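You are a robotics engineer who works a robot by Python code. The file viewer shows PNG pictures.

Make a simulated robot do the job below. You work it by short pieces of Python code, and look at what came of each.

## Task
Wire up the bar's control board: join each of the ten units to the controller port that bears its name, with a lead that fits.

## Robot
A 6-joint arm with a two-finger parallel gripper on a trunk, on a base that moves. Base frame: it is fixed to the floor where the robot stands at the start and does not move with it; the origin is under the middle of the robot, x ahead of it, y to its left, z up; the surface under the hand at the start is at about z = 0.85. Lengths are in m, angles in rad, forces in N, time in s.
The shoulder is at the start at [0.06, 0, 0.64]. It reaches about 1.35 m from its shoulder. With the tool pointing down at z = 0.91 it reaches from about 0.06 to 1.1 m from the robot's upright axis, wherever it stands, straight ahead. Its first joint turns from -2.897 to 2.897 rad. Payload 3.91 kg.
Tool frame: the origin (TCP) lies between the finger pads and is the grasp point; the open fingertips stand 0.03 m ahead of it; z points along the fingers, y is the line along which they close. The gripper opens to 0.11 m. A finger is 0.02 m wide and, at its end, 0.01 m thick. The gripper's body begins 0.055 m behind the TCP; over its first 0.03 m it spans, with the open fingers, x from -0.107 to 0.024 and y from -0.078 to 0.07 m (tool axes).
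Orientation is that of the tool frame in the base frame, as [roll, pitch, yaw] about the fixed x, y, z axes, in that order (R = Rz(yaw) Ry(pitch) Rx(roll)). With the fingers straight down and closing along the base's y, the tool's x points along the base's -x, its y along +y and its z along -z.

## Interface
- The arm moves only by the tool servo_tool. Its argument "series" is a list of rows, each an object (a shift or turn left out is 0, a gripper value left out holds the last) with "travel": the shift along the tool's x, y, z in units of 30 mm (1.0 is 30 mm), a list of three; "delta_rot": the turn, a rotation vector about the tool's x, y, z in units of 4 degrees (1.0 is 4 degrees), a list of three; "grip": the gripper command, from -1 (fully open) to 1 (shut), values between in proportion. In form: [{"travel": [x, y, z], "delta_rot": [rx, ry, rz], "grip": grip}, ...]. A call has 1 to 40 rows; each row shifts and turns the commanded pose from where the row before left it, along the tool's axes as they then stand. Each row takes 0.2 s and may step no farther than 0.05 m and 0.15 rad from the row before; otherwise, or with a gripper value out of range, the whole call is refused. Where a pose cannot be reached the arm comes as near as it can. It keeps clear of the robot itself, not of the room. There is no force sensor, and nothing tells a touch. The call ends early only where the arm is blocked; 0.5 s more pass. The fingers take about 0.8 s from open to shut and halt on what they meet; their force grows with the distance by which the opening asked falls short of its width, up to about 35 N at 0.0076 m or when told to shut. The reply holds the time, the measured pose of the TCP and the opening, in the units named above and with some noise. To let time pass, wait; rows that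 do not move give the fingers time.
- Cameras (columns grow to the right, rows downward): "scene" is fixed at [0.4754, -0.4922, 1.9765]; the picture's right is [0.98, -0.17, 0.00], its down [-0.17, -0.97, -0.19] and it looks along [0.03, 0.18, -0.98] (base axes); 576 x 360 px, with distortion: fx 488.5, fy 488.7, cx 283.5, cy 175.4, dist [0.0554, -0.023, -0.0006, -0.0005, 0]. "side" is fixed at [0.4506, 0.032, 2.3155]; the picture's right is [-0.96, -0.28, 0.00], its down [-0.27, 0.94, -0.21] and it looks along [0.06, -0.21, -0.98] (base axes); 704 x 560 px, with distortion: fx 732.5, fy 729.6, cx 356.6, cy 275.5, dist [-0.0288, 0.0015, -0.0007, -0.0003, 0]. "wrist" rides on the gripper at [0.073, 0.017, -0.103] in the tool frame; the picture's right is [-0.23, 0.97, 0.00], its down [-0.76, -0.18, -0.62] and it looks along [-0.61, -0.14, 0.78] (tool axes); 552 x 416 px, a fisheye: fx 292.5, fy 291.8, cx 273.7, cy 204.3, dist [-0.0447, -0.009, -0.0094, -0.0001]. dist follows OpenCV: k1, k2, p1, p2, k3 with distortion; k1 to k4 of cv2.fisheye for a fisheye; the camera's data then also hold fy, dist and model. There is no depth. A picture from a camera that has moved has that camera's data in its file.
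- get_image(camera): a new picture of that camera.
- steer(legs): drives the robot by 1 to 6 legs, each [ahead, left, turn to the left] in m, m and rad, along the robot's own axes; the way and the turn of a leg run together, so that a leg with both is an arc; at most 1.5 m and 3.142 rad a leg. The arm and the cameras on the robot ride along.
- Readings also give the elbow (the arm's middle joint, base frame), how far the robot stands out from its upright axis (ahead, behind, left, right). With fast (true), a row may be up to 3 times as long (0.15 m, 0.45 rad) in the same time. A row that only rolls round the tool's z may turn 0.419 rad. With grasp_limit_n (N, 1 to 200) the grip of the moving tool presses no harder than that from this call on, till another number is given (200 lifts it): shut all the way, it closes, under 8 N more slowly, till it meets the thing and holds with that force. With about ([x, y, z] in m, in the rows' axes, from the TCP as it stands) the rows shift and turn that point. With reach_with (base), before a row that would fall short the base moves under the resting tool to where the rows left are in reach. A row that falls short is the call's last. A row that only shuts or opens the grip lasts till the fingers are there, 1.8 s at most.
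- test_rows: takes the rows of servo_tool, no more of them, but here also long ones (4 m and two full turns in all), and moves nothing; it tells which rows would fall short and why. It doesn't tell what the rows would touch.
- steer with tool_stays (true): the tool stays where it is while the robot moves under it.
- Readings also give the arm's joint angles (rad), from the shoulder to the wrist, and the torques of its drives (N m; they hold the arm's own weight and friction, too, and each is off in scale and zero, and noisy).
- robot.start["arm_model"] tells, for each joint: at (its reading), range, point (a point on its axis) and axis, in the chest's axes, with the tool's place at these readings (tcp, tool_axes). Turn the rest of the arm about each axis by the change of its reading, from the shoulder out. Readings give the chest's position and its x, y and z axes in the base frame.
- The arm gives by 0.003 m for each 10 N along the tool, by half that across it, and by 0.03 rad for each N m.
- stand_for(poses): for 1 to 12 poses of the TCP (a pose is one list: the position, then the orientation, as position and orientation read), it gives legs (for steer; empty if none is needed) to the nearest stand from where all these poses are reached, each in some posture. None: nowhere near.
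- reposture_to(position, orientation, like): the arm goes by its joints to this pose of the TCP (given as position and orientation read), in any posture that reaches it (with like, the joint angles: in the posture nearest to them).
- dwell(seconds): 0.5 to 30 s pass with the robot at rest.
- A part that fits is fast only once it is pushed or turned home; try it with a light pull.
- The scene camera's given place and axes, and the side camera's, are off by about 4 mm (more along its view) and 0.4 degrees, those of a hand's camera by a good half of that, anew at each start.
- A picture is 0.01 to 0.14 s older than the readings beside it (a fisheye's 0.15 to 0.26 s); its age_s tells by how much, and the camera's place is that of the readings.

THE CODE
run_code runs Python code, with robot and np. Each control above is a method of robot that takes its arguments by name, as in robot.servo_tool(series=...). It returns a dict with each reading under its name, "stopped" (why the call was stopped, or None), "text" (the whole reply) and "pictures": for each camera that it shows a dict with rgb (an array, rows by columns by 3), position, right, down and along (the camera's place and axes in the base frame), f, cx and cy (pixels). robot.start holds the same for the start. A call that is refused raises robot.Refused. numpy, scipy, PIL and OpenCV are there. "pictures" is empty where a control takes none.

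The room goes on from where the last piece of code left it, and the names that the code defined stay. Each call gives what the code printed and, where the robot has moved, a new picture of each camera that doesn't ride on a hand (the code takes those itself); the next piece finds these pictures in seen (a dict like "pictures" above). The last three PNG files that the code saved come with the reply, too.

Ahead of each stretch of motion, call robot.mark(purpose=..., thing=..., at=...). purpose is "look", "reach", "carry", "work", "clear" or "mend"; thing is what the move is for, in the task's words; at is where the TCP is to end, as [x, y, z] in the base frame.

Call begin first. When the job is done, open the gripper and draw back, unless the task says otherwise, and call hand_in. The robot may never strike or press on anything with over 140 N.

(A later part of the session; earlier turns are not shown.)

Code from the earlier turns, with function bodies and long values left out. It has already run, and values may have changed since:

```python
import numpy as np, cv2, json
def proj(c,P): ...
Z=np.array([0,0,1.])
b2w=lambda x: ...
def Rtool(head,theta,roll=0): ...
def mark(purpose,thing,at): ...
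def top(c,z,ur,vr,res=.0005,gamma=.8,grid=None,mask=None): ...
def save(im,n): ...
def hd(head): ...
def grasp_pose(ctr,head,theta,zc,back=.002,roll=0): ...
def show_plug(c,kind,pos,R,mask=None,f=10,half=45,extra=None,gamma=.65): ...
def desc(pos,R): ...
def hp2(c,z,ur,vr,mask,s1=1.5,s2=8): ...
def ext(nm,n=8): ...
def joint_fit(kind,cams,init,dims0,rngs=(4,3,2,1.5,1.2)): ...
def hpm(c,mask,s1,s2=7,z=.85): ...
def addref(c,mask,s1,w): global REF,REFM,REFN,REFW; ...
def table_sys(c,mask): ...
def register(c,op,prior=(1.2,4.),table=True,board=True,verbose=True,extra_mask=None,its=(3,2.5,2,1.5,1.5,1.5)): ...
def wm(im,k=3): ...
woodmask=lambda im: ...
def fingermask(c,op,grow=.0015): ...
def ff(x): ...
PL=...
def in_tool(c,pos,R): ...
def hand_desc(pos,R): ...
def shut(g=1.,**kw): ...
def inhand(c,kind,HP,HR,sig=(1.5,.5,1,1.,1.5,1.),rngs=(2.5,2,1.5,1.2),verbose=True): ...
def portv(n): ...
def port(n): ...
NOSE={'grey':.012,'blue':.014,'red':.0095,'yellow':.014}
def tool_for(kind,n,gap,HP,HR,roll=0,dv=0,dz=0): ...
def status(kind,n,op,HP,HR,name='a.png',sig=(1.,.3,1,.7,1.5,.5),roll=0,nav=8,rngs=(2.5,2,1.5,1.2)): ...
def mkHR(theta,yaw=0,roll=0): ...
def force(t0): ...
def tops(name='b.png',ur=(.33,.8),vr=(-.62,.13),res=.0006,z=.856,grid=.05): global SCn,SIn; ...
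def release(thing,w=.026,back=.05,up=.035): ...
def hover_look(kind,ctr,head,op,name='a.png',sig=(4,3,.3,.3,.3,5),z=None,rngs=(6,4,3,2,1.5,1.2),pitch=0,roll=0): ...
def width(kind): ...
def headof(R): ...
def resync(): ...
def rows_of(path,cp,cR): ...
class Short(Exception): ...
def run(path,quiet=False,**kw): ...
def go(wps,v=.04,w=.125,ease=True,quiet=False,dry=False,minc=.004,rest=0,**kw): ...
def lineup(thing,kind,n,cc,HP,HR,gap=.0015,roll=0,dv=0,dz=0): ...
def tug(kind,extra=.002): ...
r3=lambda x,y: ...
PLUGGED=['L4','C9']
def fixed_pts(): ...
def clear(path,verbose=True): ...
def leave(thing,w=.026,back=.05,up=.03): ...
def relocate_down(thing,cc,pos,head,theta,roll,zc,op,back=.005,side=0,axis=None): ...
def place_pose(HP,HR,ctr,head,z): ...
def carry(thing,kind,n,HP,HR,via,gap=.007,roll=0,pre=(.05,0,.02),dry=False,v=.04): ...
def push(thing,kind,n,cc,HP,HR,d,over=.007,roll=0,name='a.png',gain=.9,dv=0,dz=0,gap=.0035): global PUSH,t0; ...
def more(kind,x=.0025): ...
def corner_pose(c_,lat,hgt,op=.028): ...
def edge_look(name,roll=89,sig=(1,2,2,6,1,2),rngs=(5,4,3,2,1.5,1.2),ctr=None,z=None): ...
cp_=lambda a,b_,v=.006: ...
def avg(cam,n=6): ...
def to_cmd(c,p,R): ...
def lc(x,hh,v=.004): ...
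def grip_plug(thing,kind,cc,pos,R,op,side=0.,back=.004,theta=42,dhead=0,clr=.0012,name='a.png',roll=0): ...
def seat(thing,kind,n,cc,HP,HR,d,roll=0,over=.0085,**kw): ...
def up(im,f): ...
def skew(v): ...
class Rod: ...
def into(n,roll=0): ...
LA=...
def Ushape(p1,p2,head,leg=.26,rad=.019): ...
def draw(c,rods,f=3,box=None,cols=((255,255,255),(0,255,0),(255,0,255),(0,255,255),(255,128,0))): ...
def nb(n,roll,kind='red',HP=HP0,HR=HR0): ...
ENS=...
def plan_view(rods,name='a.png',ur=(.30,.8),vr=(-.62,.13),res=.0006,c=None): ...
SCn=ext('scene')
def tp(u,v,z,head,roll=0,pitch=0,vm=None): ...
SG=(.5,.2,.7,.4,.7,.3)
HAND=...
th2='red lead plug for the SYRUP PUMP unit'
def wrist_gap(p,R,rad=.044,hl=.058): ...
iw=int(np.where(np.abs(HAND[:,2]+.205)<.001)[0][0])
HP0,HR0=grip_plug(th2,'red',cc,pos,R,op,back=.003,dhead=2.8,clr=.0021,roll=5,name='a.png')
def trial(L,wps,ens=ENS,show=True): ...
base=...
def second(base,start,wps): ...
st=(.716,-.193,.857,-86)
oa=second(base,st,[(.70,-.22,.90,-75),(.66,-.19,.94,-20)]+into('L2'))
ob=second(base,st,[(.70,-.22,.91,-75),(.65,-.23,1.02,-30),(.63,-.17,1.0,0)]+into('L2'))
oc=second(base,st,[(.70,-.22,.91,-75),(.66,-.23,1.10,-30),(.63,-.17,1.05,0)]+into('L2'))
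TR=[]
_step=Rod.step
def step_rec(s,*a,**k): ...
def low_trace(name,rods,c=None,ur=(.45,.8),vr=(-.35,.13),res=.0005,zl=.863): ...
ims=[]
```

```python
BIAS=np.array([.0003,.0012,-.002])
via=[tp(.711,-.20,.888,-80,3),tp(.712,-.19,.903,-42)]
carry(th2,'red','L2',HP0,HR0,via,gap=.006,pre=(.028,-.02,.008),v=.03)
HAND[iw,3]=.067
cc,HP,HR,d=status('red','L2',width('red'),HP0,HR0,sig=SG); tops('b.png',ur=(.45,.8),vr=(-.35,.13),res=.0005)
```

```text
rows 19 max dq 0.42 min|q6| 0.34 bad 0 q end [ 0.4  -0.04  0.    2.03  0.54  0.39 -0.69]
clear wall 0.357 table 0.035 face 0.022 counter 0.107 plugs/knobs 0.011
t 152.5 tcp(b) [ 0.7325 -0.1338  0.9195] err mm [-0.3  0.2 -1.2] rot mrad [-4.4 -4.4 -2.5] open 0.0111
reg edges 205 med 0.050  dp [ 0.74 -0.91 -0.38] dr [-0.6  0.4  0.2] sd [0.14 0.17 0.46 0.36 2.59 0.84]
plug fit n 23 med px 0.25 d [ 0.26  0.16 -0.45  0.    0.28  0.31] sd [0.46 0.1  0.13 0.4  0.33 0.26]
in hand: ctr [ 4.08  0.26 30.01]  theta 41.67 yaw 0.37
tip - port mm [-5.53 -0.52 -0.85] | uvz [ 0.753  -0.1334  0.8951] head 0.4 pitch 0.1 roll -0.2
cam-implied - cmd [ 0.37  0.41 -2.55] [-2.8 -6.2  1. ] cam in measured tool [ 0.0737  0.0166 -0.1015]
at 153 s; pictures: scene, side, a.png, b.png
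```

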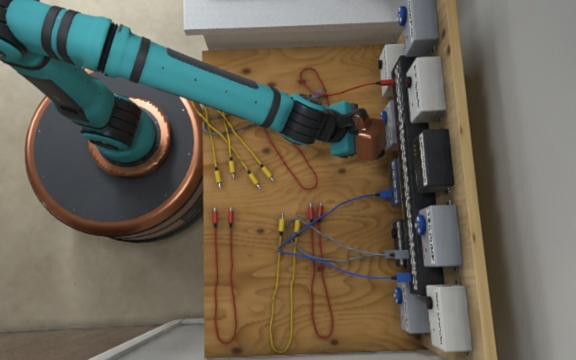

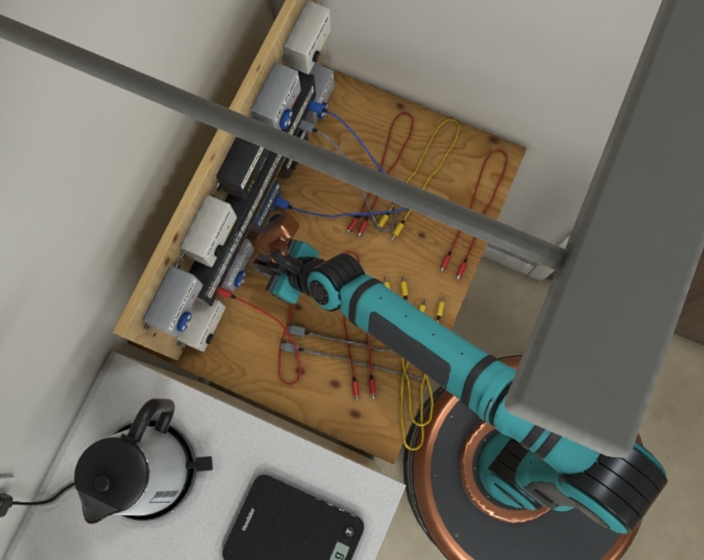

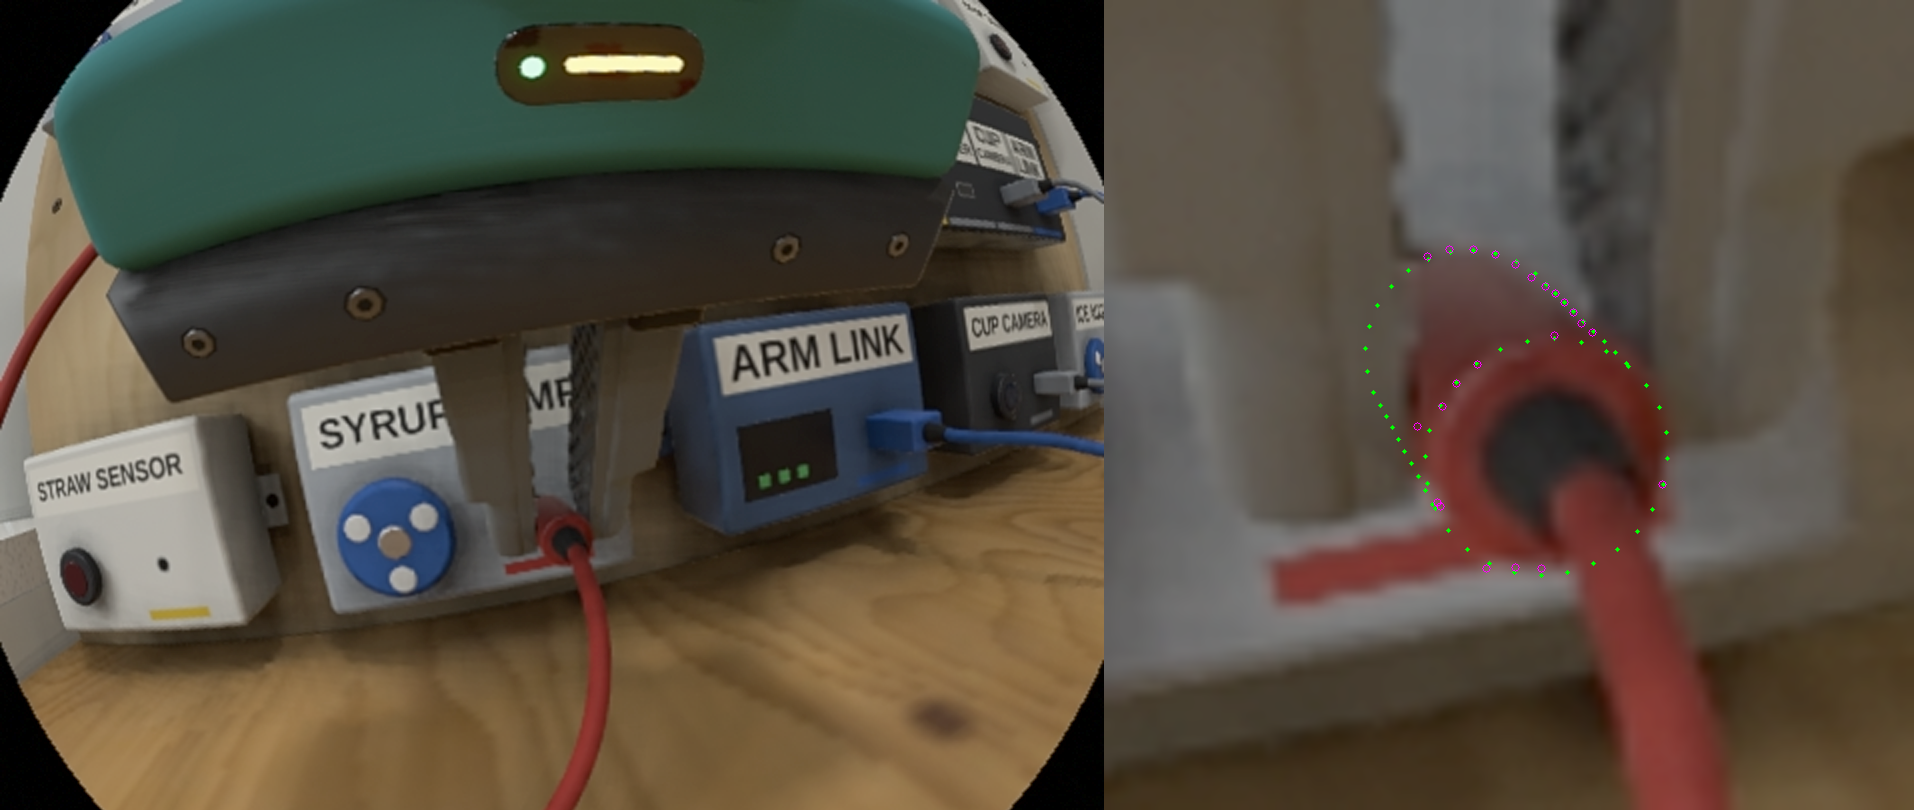

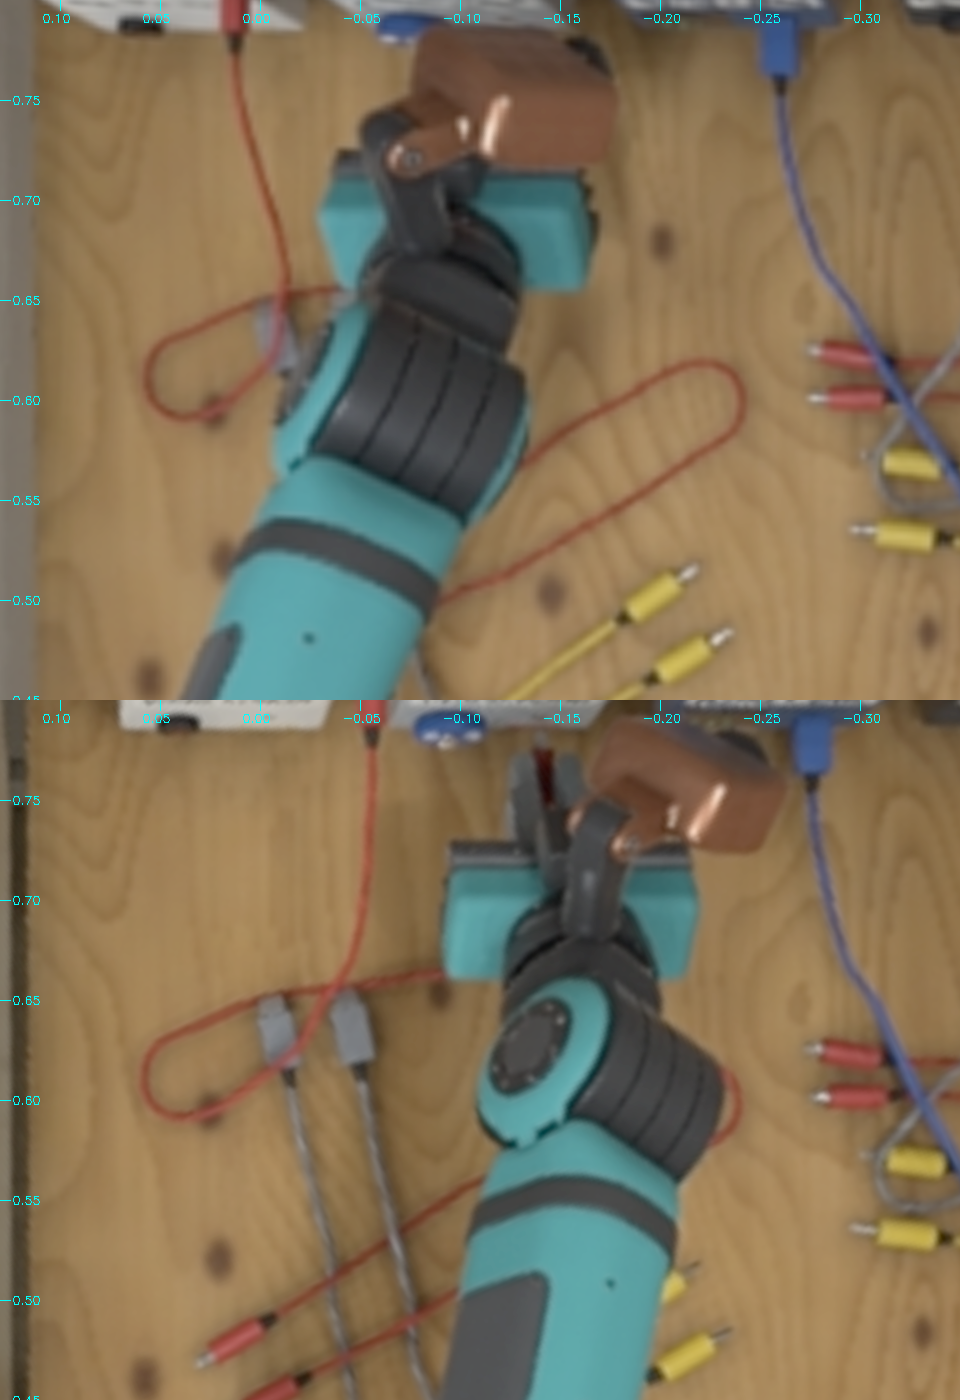

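```python
def seat(thing,kind,n,cc,HP,HR,d,roll=0,over=.0085,extra=.0015,**kw):
    c2,HP2,HR2,d2=push(thing,kind,n,cc,HP,HR,d,over=over,roll=roll,**kw)
    gap=NOSE[kind]*1e3-d2[0]
    if gap<2.0 and PUSH['lag']>.0062: tug(kind,extra); return True
    print('not yet proven home'); return False
ok=seat(th2,'red','L2',cc,HP,HR,d,over=.009); print(ok)
```

```text
reg edges 192 med 0.052  dp [-0.66 -0.45 -1.52] dr [ 2.9 -0.8 -0.1] sd [0.14 0.17 0.45 0.39 2.83 0.89]
plug fit n 23 med px 0.24 d [ 0.03 -0.11  0.21  0.   -0.13 -0.04] sd [0.37 0.09 0.12 0.4  0.32 0.25]
in hand: ctr [ 3.9   0.14 29.9 ]  theta 41.80 yaw 0.33
tip - port mm [11.3  -0.13 -0.4 ] | uvz [ 0.7698 -0.1328  0.896 ] head -0.1 pitch -0.9 roll -0.1
cam-implied - cmd [-6.43  0.58 -2.32] [-4.4 12.6 -0.3] cam in measured tool [ 0.0729  0.0172 -0.1018]
body front to face mm -1.8  lag mm 6.8 force [14.7 -0.   4.5]
light pull: hand came back 0.3 mm force [-5.1 -1.5  3. ]
True
at 156 s; pictures: scene, side, a.png
```

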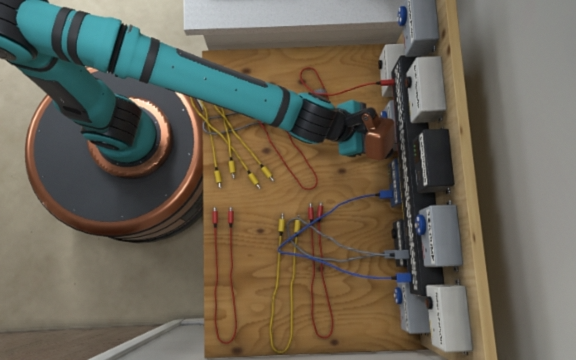

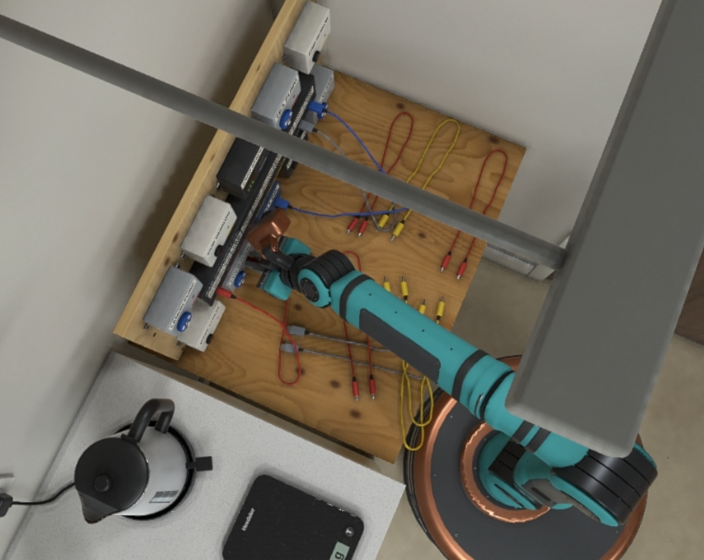

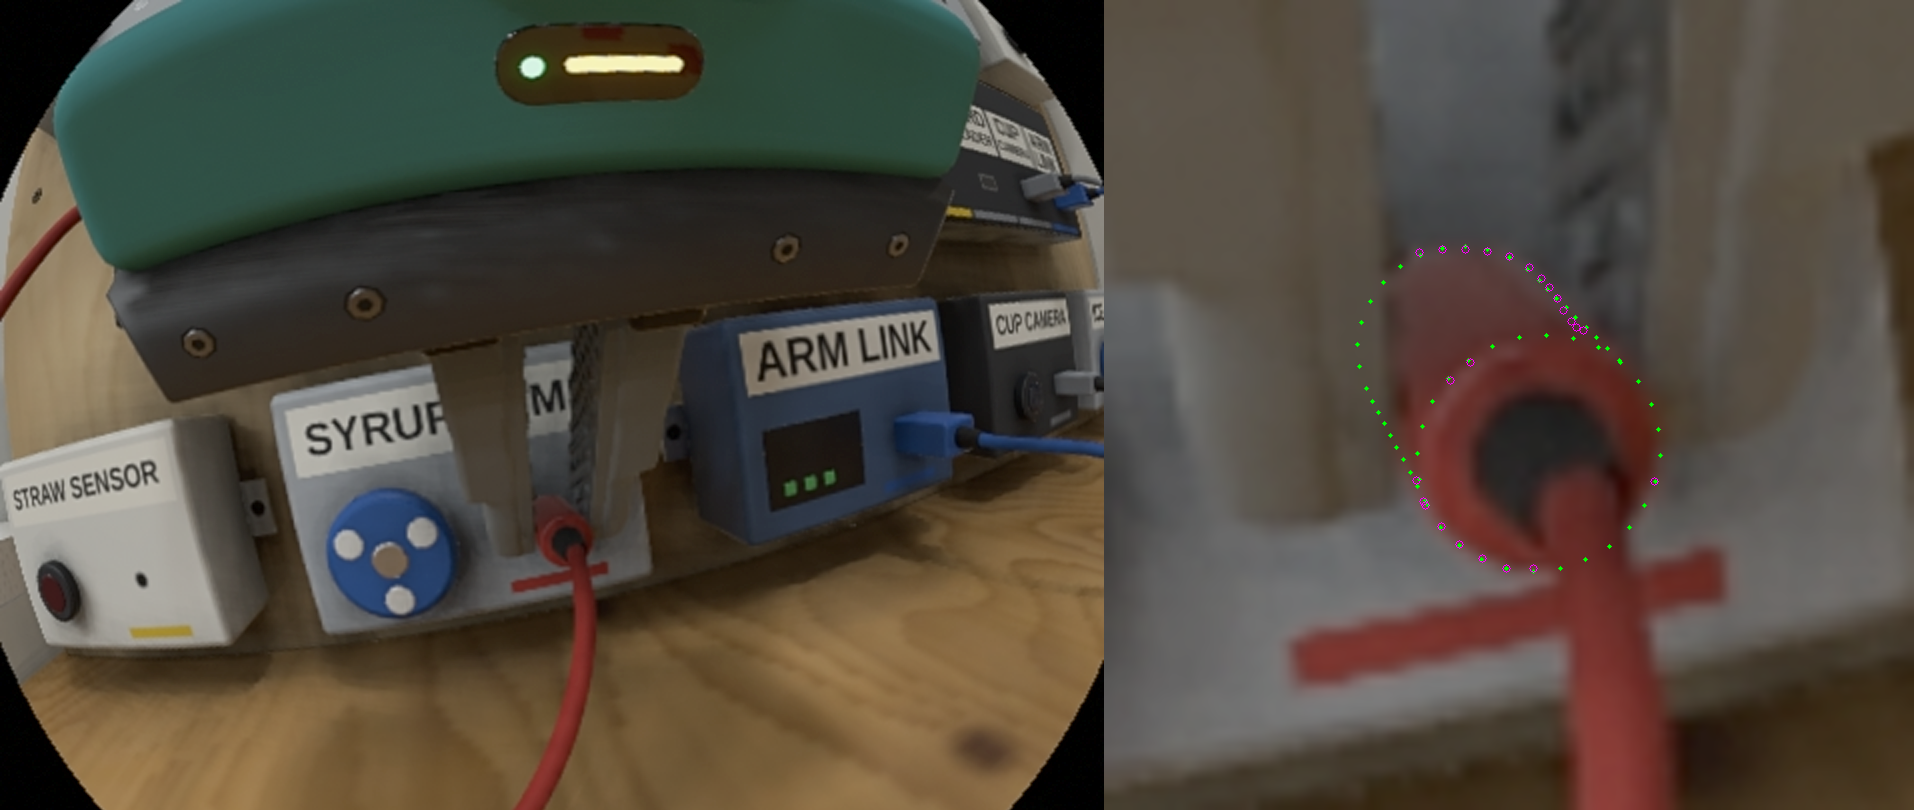

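```python
PLUGGED.append('L2')
op=.023; th='yellow lead plug for the STRAW SENSOR unit'
p,R=grasp_pose((.5045,-.198),-57,42,.851+.038,back=.004)
leave('red lead plug in the SYRUP PUMP unit',op)
wp=[(b2w([.58,-.175,.955]),Rtool(-30,42),None),(p,R,None,.03)]
mark('reach',th,p-Z*.036); go(wp,rest=2)
cc,pos,R=hover_look('yellow',(.5045,-.198),-57,op,sig=(4,4,.3,.3,.3,6)); tops('b.png')
```

```text
opening 0.0226 t 156.3 None
rows 12 max dq 0.30 min|q6| 0.39 bad 0 q end [ 0.31 -0.37  0.    2.31 -0.89  0.77  1.35]
clear wall 0.358 table 0.067 face 0.074 counter 0.122 plugs/knobs 0.080
t 160.0 tcp(b) [ 0.4942 -0.1799  0.9128] err mm [ 0.4  1.7 -3.7] rot mrad [-2.6 -3.8  1.1] open 0.0226
reg wood 16362 ncc 0.71  dp [ 0.5  -1.55  0.02] dr [-3.9 -6.6  3.9] sd [0.2  0.18 0.13 0.47 0.46 0.89]
cam-implied - cmd [ 1.22  0.31 -2.31] [-10.6  -9.3   4. ] cam in measured tool [ 0.0718  0.0165 -0.1021]
plug fit n 49 med px 0.21 d [-0.38 -0.91 -0.38 -0.01  0.33  2.08] sd [0.48 0.07 0.22 0.3  0.23 0.23]
uvz [ 0.5035 -0.1982  0.8558] head -54.9 pitch -0.3 roll 0.0
at 160 s; pictures: scene, side, a.png, b.png
```

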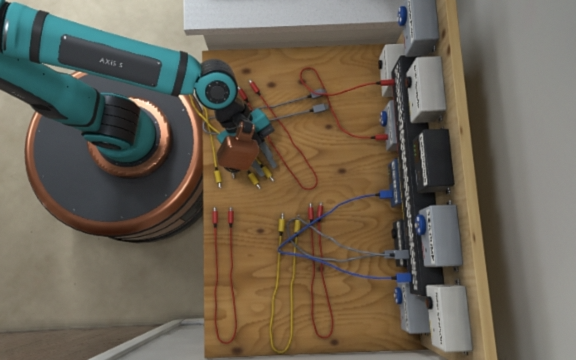

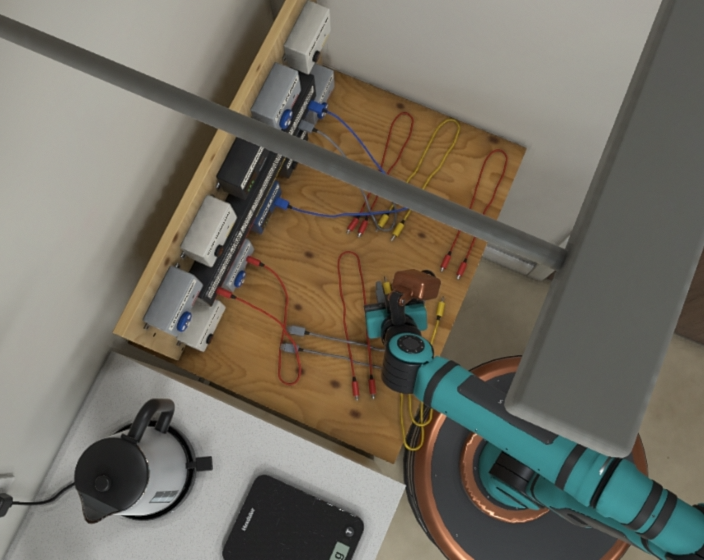

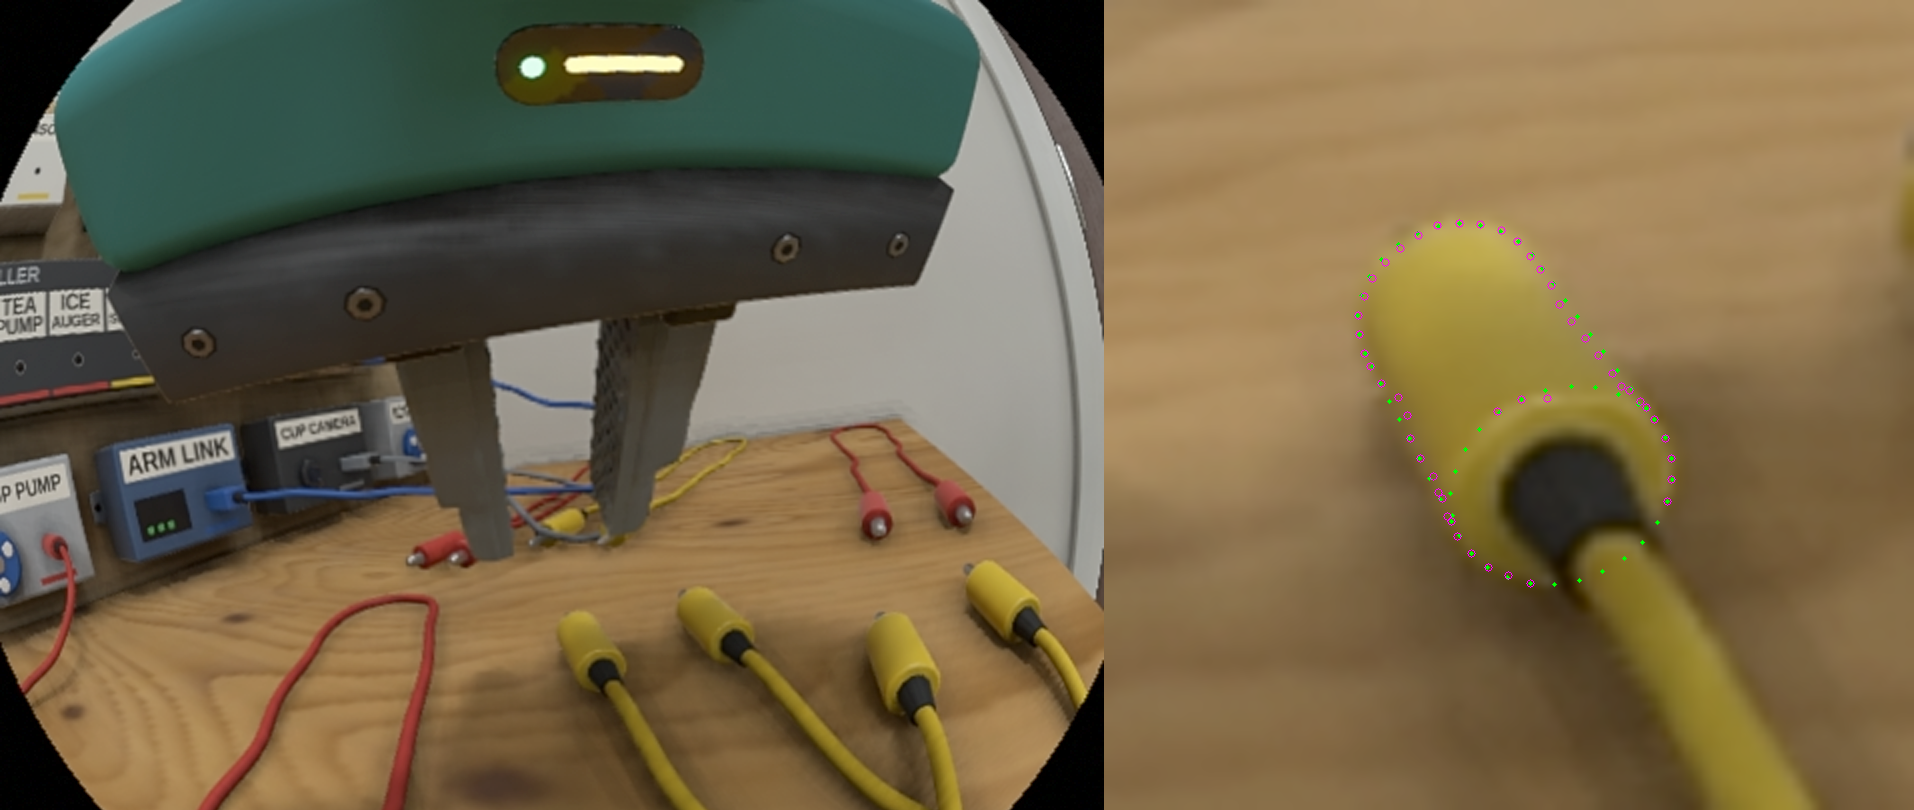

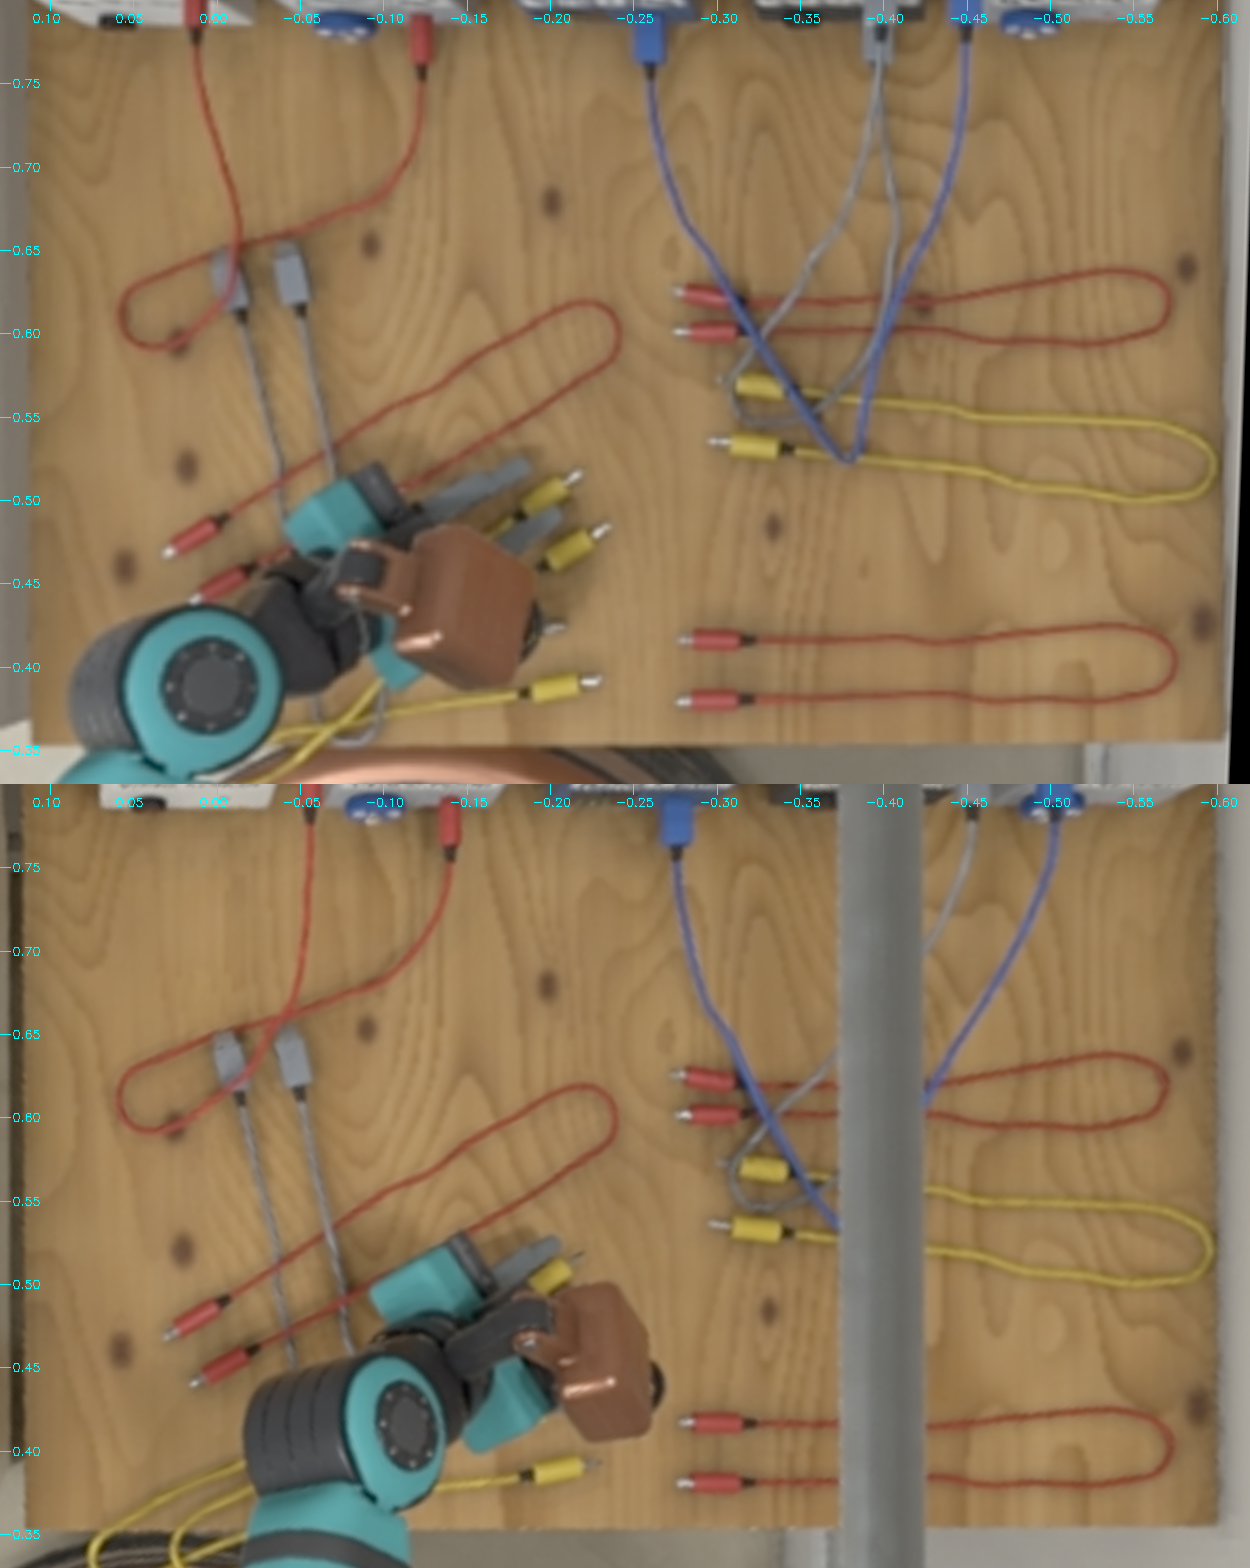

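```python
PL['yellow']['r']=.0063
HP0,HR0=grip_plug(th,'yellow',cc,pos,R,op,back=.0035,dhead=-.8,clr=.0016,name='a.png')
```

```text
opening 0.0115 t 161.8 None
plug fit n 22 med px 0.15 d [-0.13  0.    1.46  0.   -0.68 -0.18] sd [0.84 0.1  0.21 0.5  0.32 0.25]
in hand: ctr [ 3.39  0.   28.58]  theta 42.98 yaw -0.18
expected [ 4.4  0.  29.7]
at 162 s; pictures: scene, side, a.png
```

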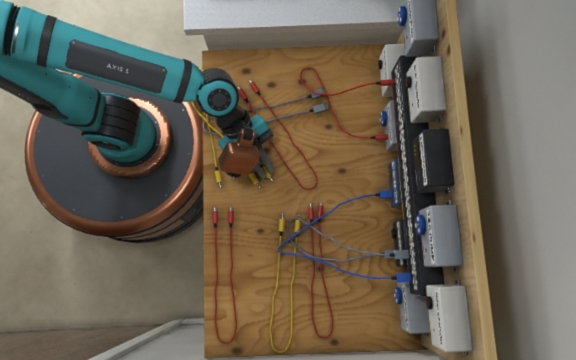

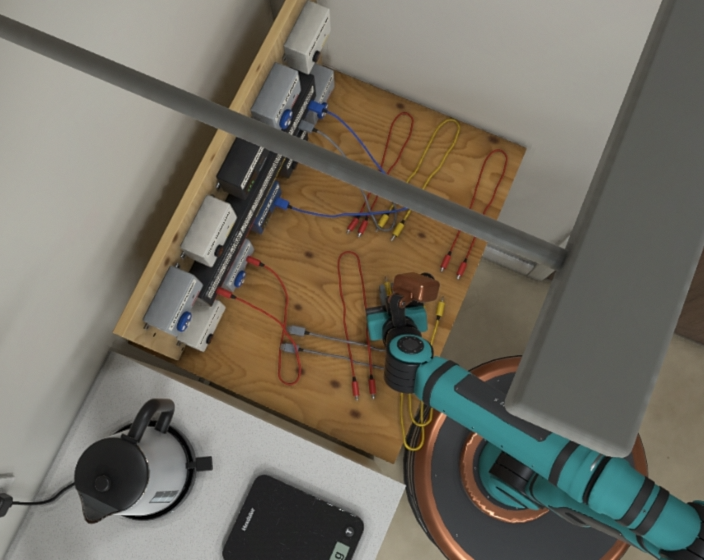

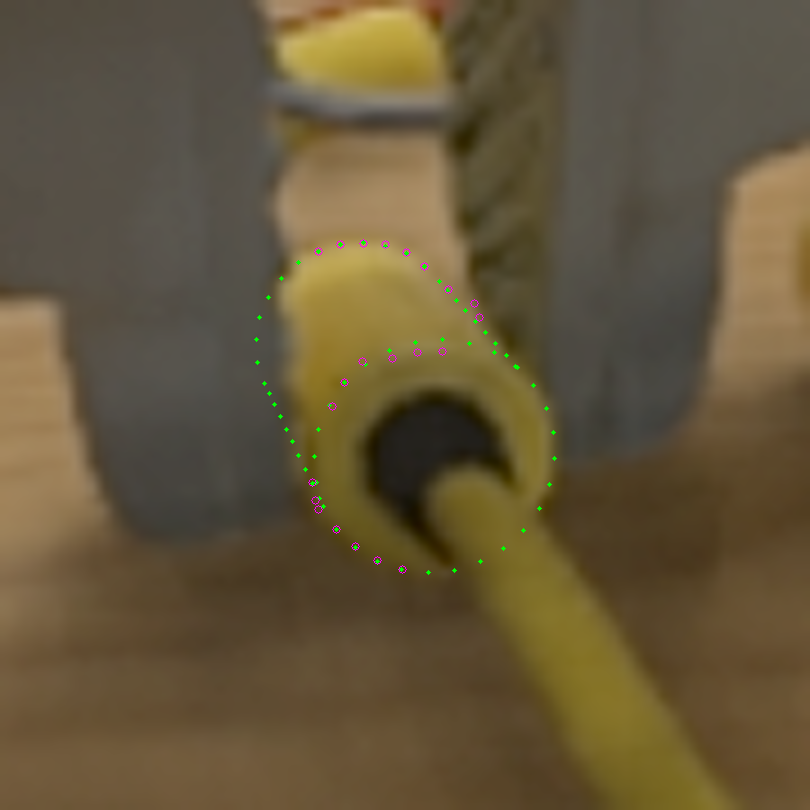

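```python
SCh=ext('scene',24); SIh=ext('side',24)
def strip(c,ctr,head,z=.8564,hl=.036,hw=.011,res=.0001):
    a=np.arange(-hl,hl,res); b_=np.arange(hw,-hw,-res); aa,bb=np.meshgrid(a,b_); h=np.radians(head)
    Pw=b2w(np.c_[ctr[0]+aa.ravel()*np.cos(h)-bb.ravel()*np.sin(h),ctr[1]+aa.ravel()*np.sin(h)+bb.ravel()*np.cos(h),np.full(aa.size,z)])
    uv=proj(c,Pw).reshape(*aa.shape,2).astype(np.float32); im=cv2.remap(c['rgb'],uv[...,0],uv[...,1],cv2.INTER_CUBIC); im=(255*(im/255.)**.7).astype(np.uint8)
    for x in np.arange(-.03,.031,.005): X=int((x+hl)/res); cv2.line(im,(X,0),(X,22 if round(x*1e3)%10==0 else 10),(0,255,255),1)
    return im
rows_=[np.hstack([strip(c_,*a) for c_ in(SCh,SIh)]) for a in(((.533,-.322),86),((.39,-.203),-83),((.417,-.297),90),((.379,-.297),90))]
save(np.vstack(rows_),'a.png')
```

```text
at 162 s; pictures: a.png
```

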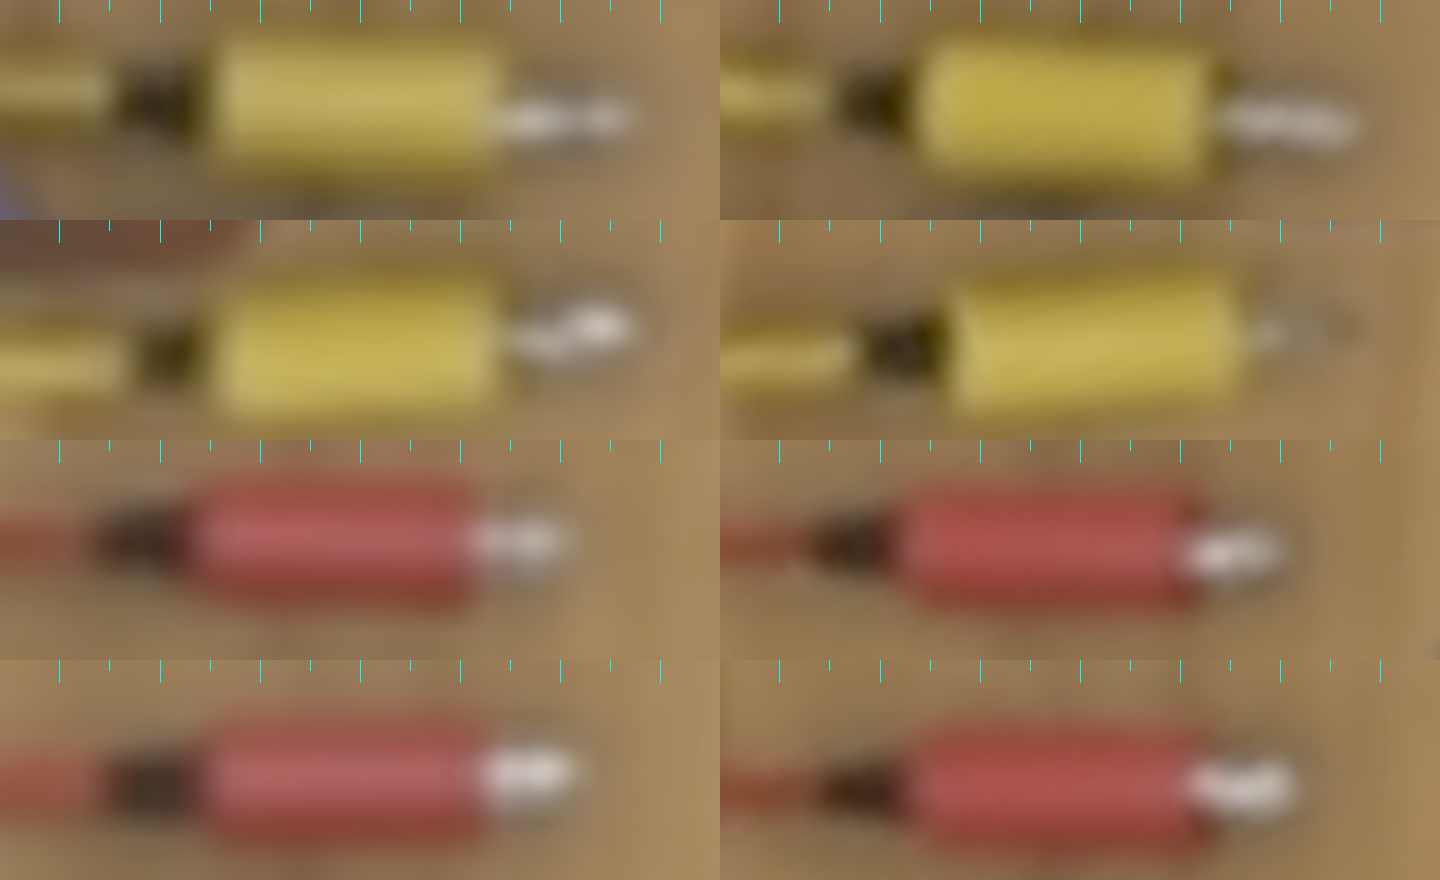

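```python
cin=avg('wrist',12); HP0,HR0,_=inhand(cin,'yellow',np.array([.0038,0,.0293]),mkHR(42.1),(.8,.2,1.2,.5,.25,.3),rngs=(3,2,1.5,1.2))
print(nb('L1',-22,'yellow',HP0,HR0))
via=[tp(.512,-.19,.90,-50),tp(.57,-.05,.965,-15,-10),tp(.645,.012,.935,0,-22)]
carry(th,'yellow','L1',HP0,HR0,via,gap=.006,roll=-22,pre=(.04,.006,.012),v=.035)
cc,HP,HR,d=status('yellow','L1',width('yellow'),HP0,HR0,sig=(.5,.2,.7,.4,.3,.3)); tops('b.png',ur=(.3,.8),vr=(-.40,.13),res=.0006)
```

```text
plug fit n 18 med px 0.24 d [-0.41  0.1   0.89 -0.   -0.25 -0.22] sd [0.71 0.11 0.18 0.5  0.21 0.27]
in hand: ctr [ 3.42  0.1  28.4 ]  theta 42.35 yaw -0.22
({}, 566, 19)
rows 18 max dq 0.12 min|q6| 0.43 bad 0 q end [ 0.04 -0.07  0.    2.08 -0.87  0.43  0.6 ]
clear wall 0.376 table 0.036 face 0.040 counter 0.049 plugs/knobs 0.031
t 166.0 tcp(b) [0.7302 0.0061 0.9176] err mm [ 1.2  0.1 -0.5] rot mrad [-3.1 -6.  -4.4] open 0.0115
reg edges 233 med 0.048  dp [ 0.4  -0.51 -0.38] dr [0.5 5.7 0.9] sd [0.23 0.21 0.36 0.42 1.88 1.2 ]
plug fit n 17 med px 0.08 d [ 0.06  0.2  -0.06  0.   -0.16 -0.05] sd [0.46 0.1  0.14 0.4  0.25 0.24]
in hand: ctr [ 3.42  0.29 28.49]  theta 42.51 yaw -0.27
tip - port mm [-4.91 -0.34  0.19] | uvz [ 0.7491 -0.0011  0.8961] head -0.1 pitch 0.2 roll -22.2
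cam-implied - cmd [ 1.33  0.85 -1.81] [-2.6 -0.6 -2.3] cam in measured tool [ 0.0731  0.0175 -0.1026]
at 166 s; pictures: scene, side, a.png, b.png
```

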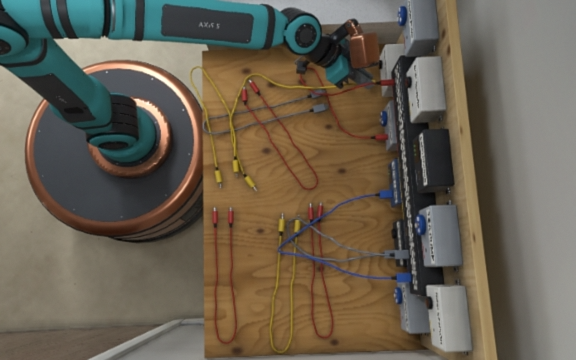

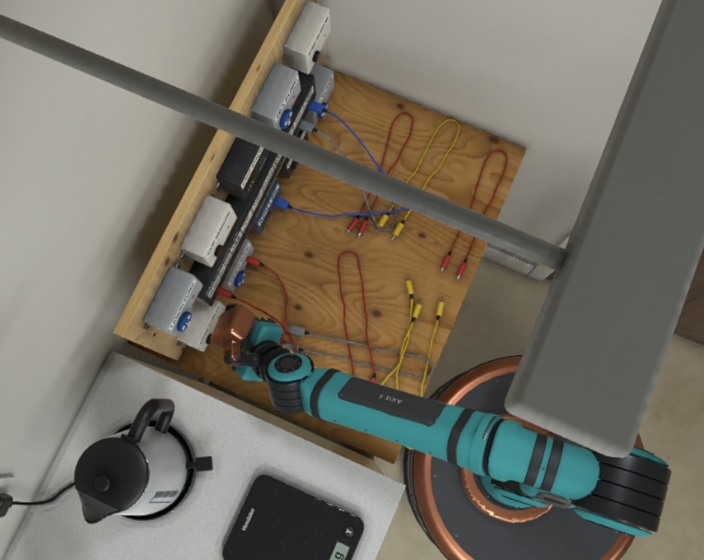

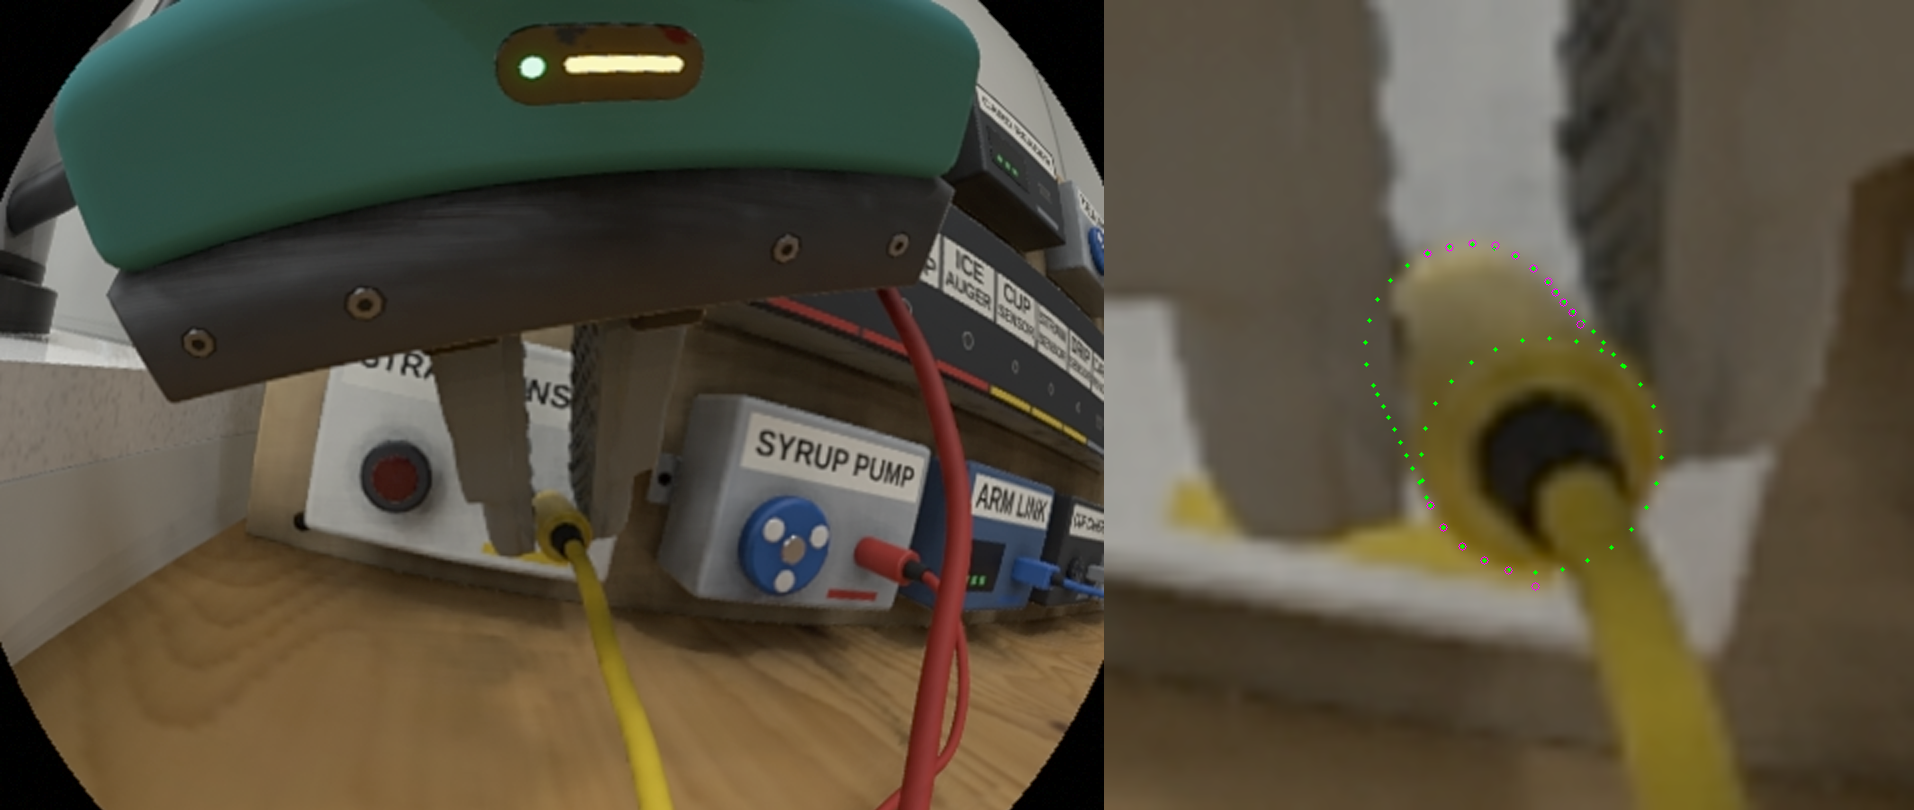

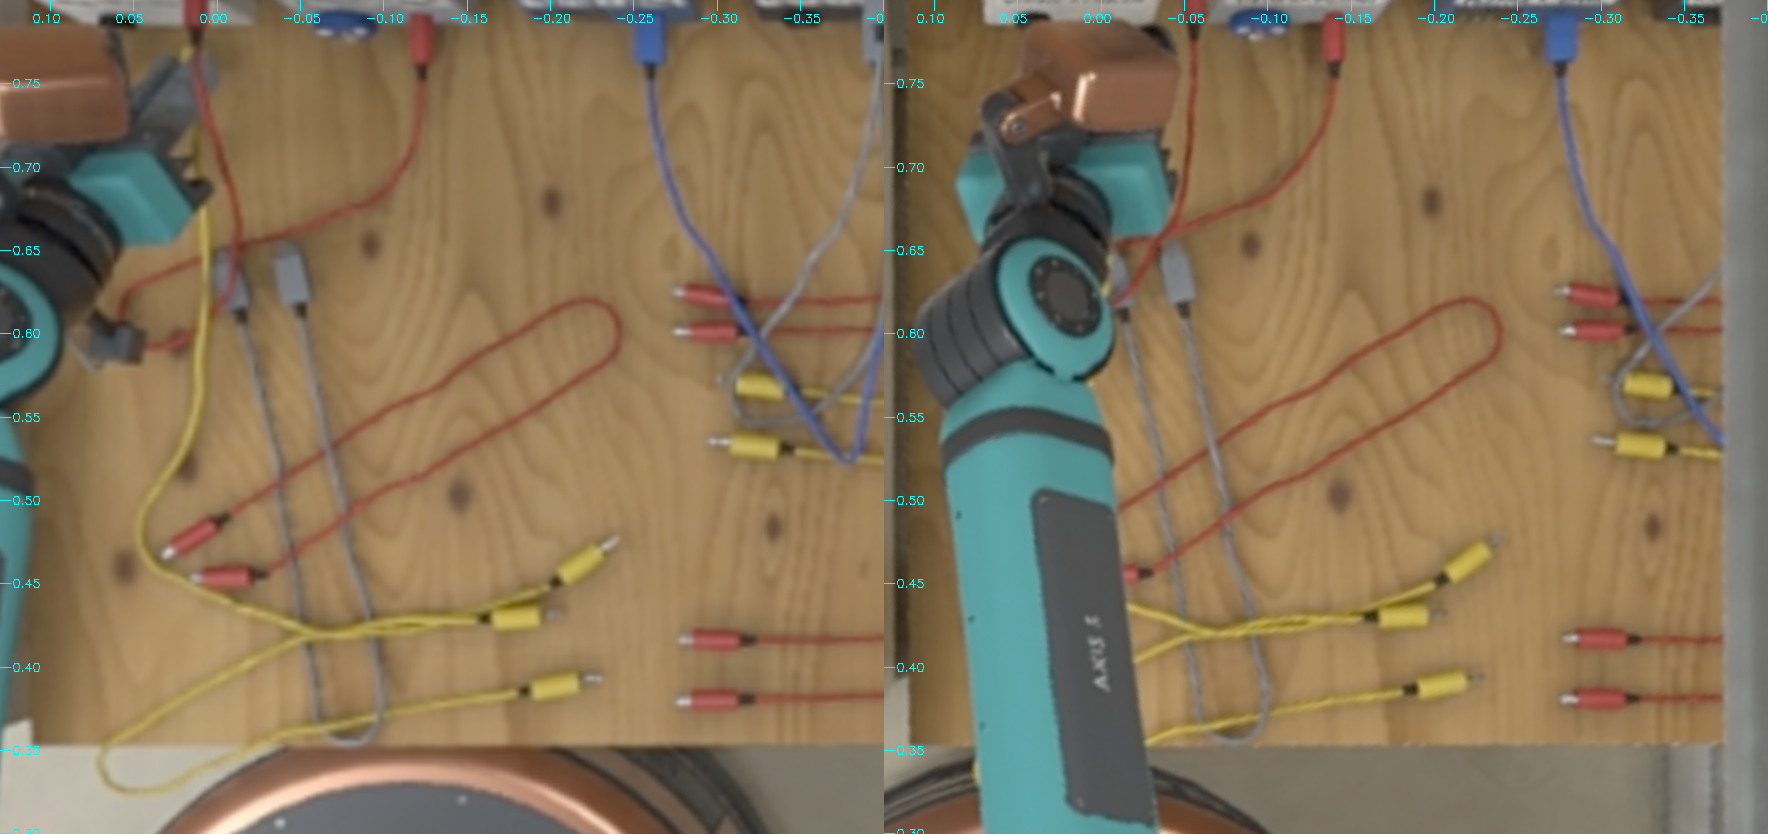

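```python
ok=seat(th,'yellow','L1',cc,HP,HR,d,roll=-22,over=.009); print(ok)
```

```text
reg edges 202 med 0.059  dp [ 0.34 -0.5  -0.3 ] dr [0.7 3.7 0.7] sd [0.21 0.18 0.27 0.43 1.57 1.14]
plug fit n 17 med px 0.10 d [-0.12 -0.02  0.1   0.   -0.54 -0.13] sd [0.38 0.1  0.13 0.4  0.33 0.25]
in hand: ctr [ 3.43  0.27 28.33]  theta 43.04 yaw -0.40
tip - port mm [14.45  0.19 -0.07] | uvz [ 0.7685 -0.0005  0.896 ] head -0.1 pitch -0.2 roll -22.3
cam-implied - cmd [-6.79  1.27 -1.65] [-7.7 13.1 -5.6] cam in measured tool [ 0.0728  0.0164 -0.1028]
body front to face mm -0.5  lag mm 8.1 force [22.6  1.4 -2.2]
light pull: hand came back 0.4 mm force [-4.6  0.7 -0.9]
True
at 171 s; pictures: scene, side, a.png
```

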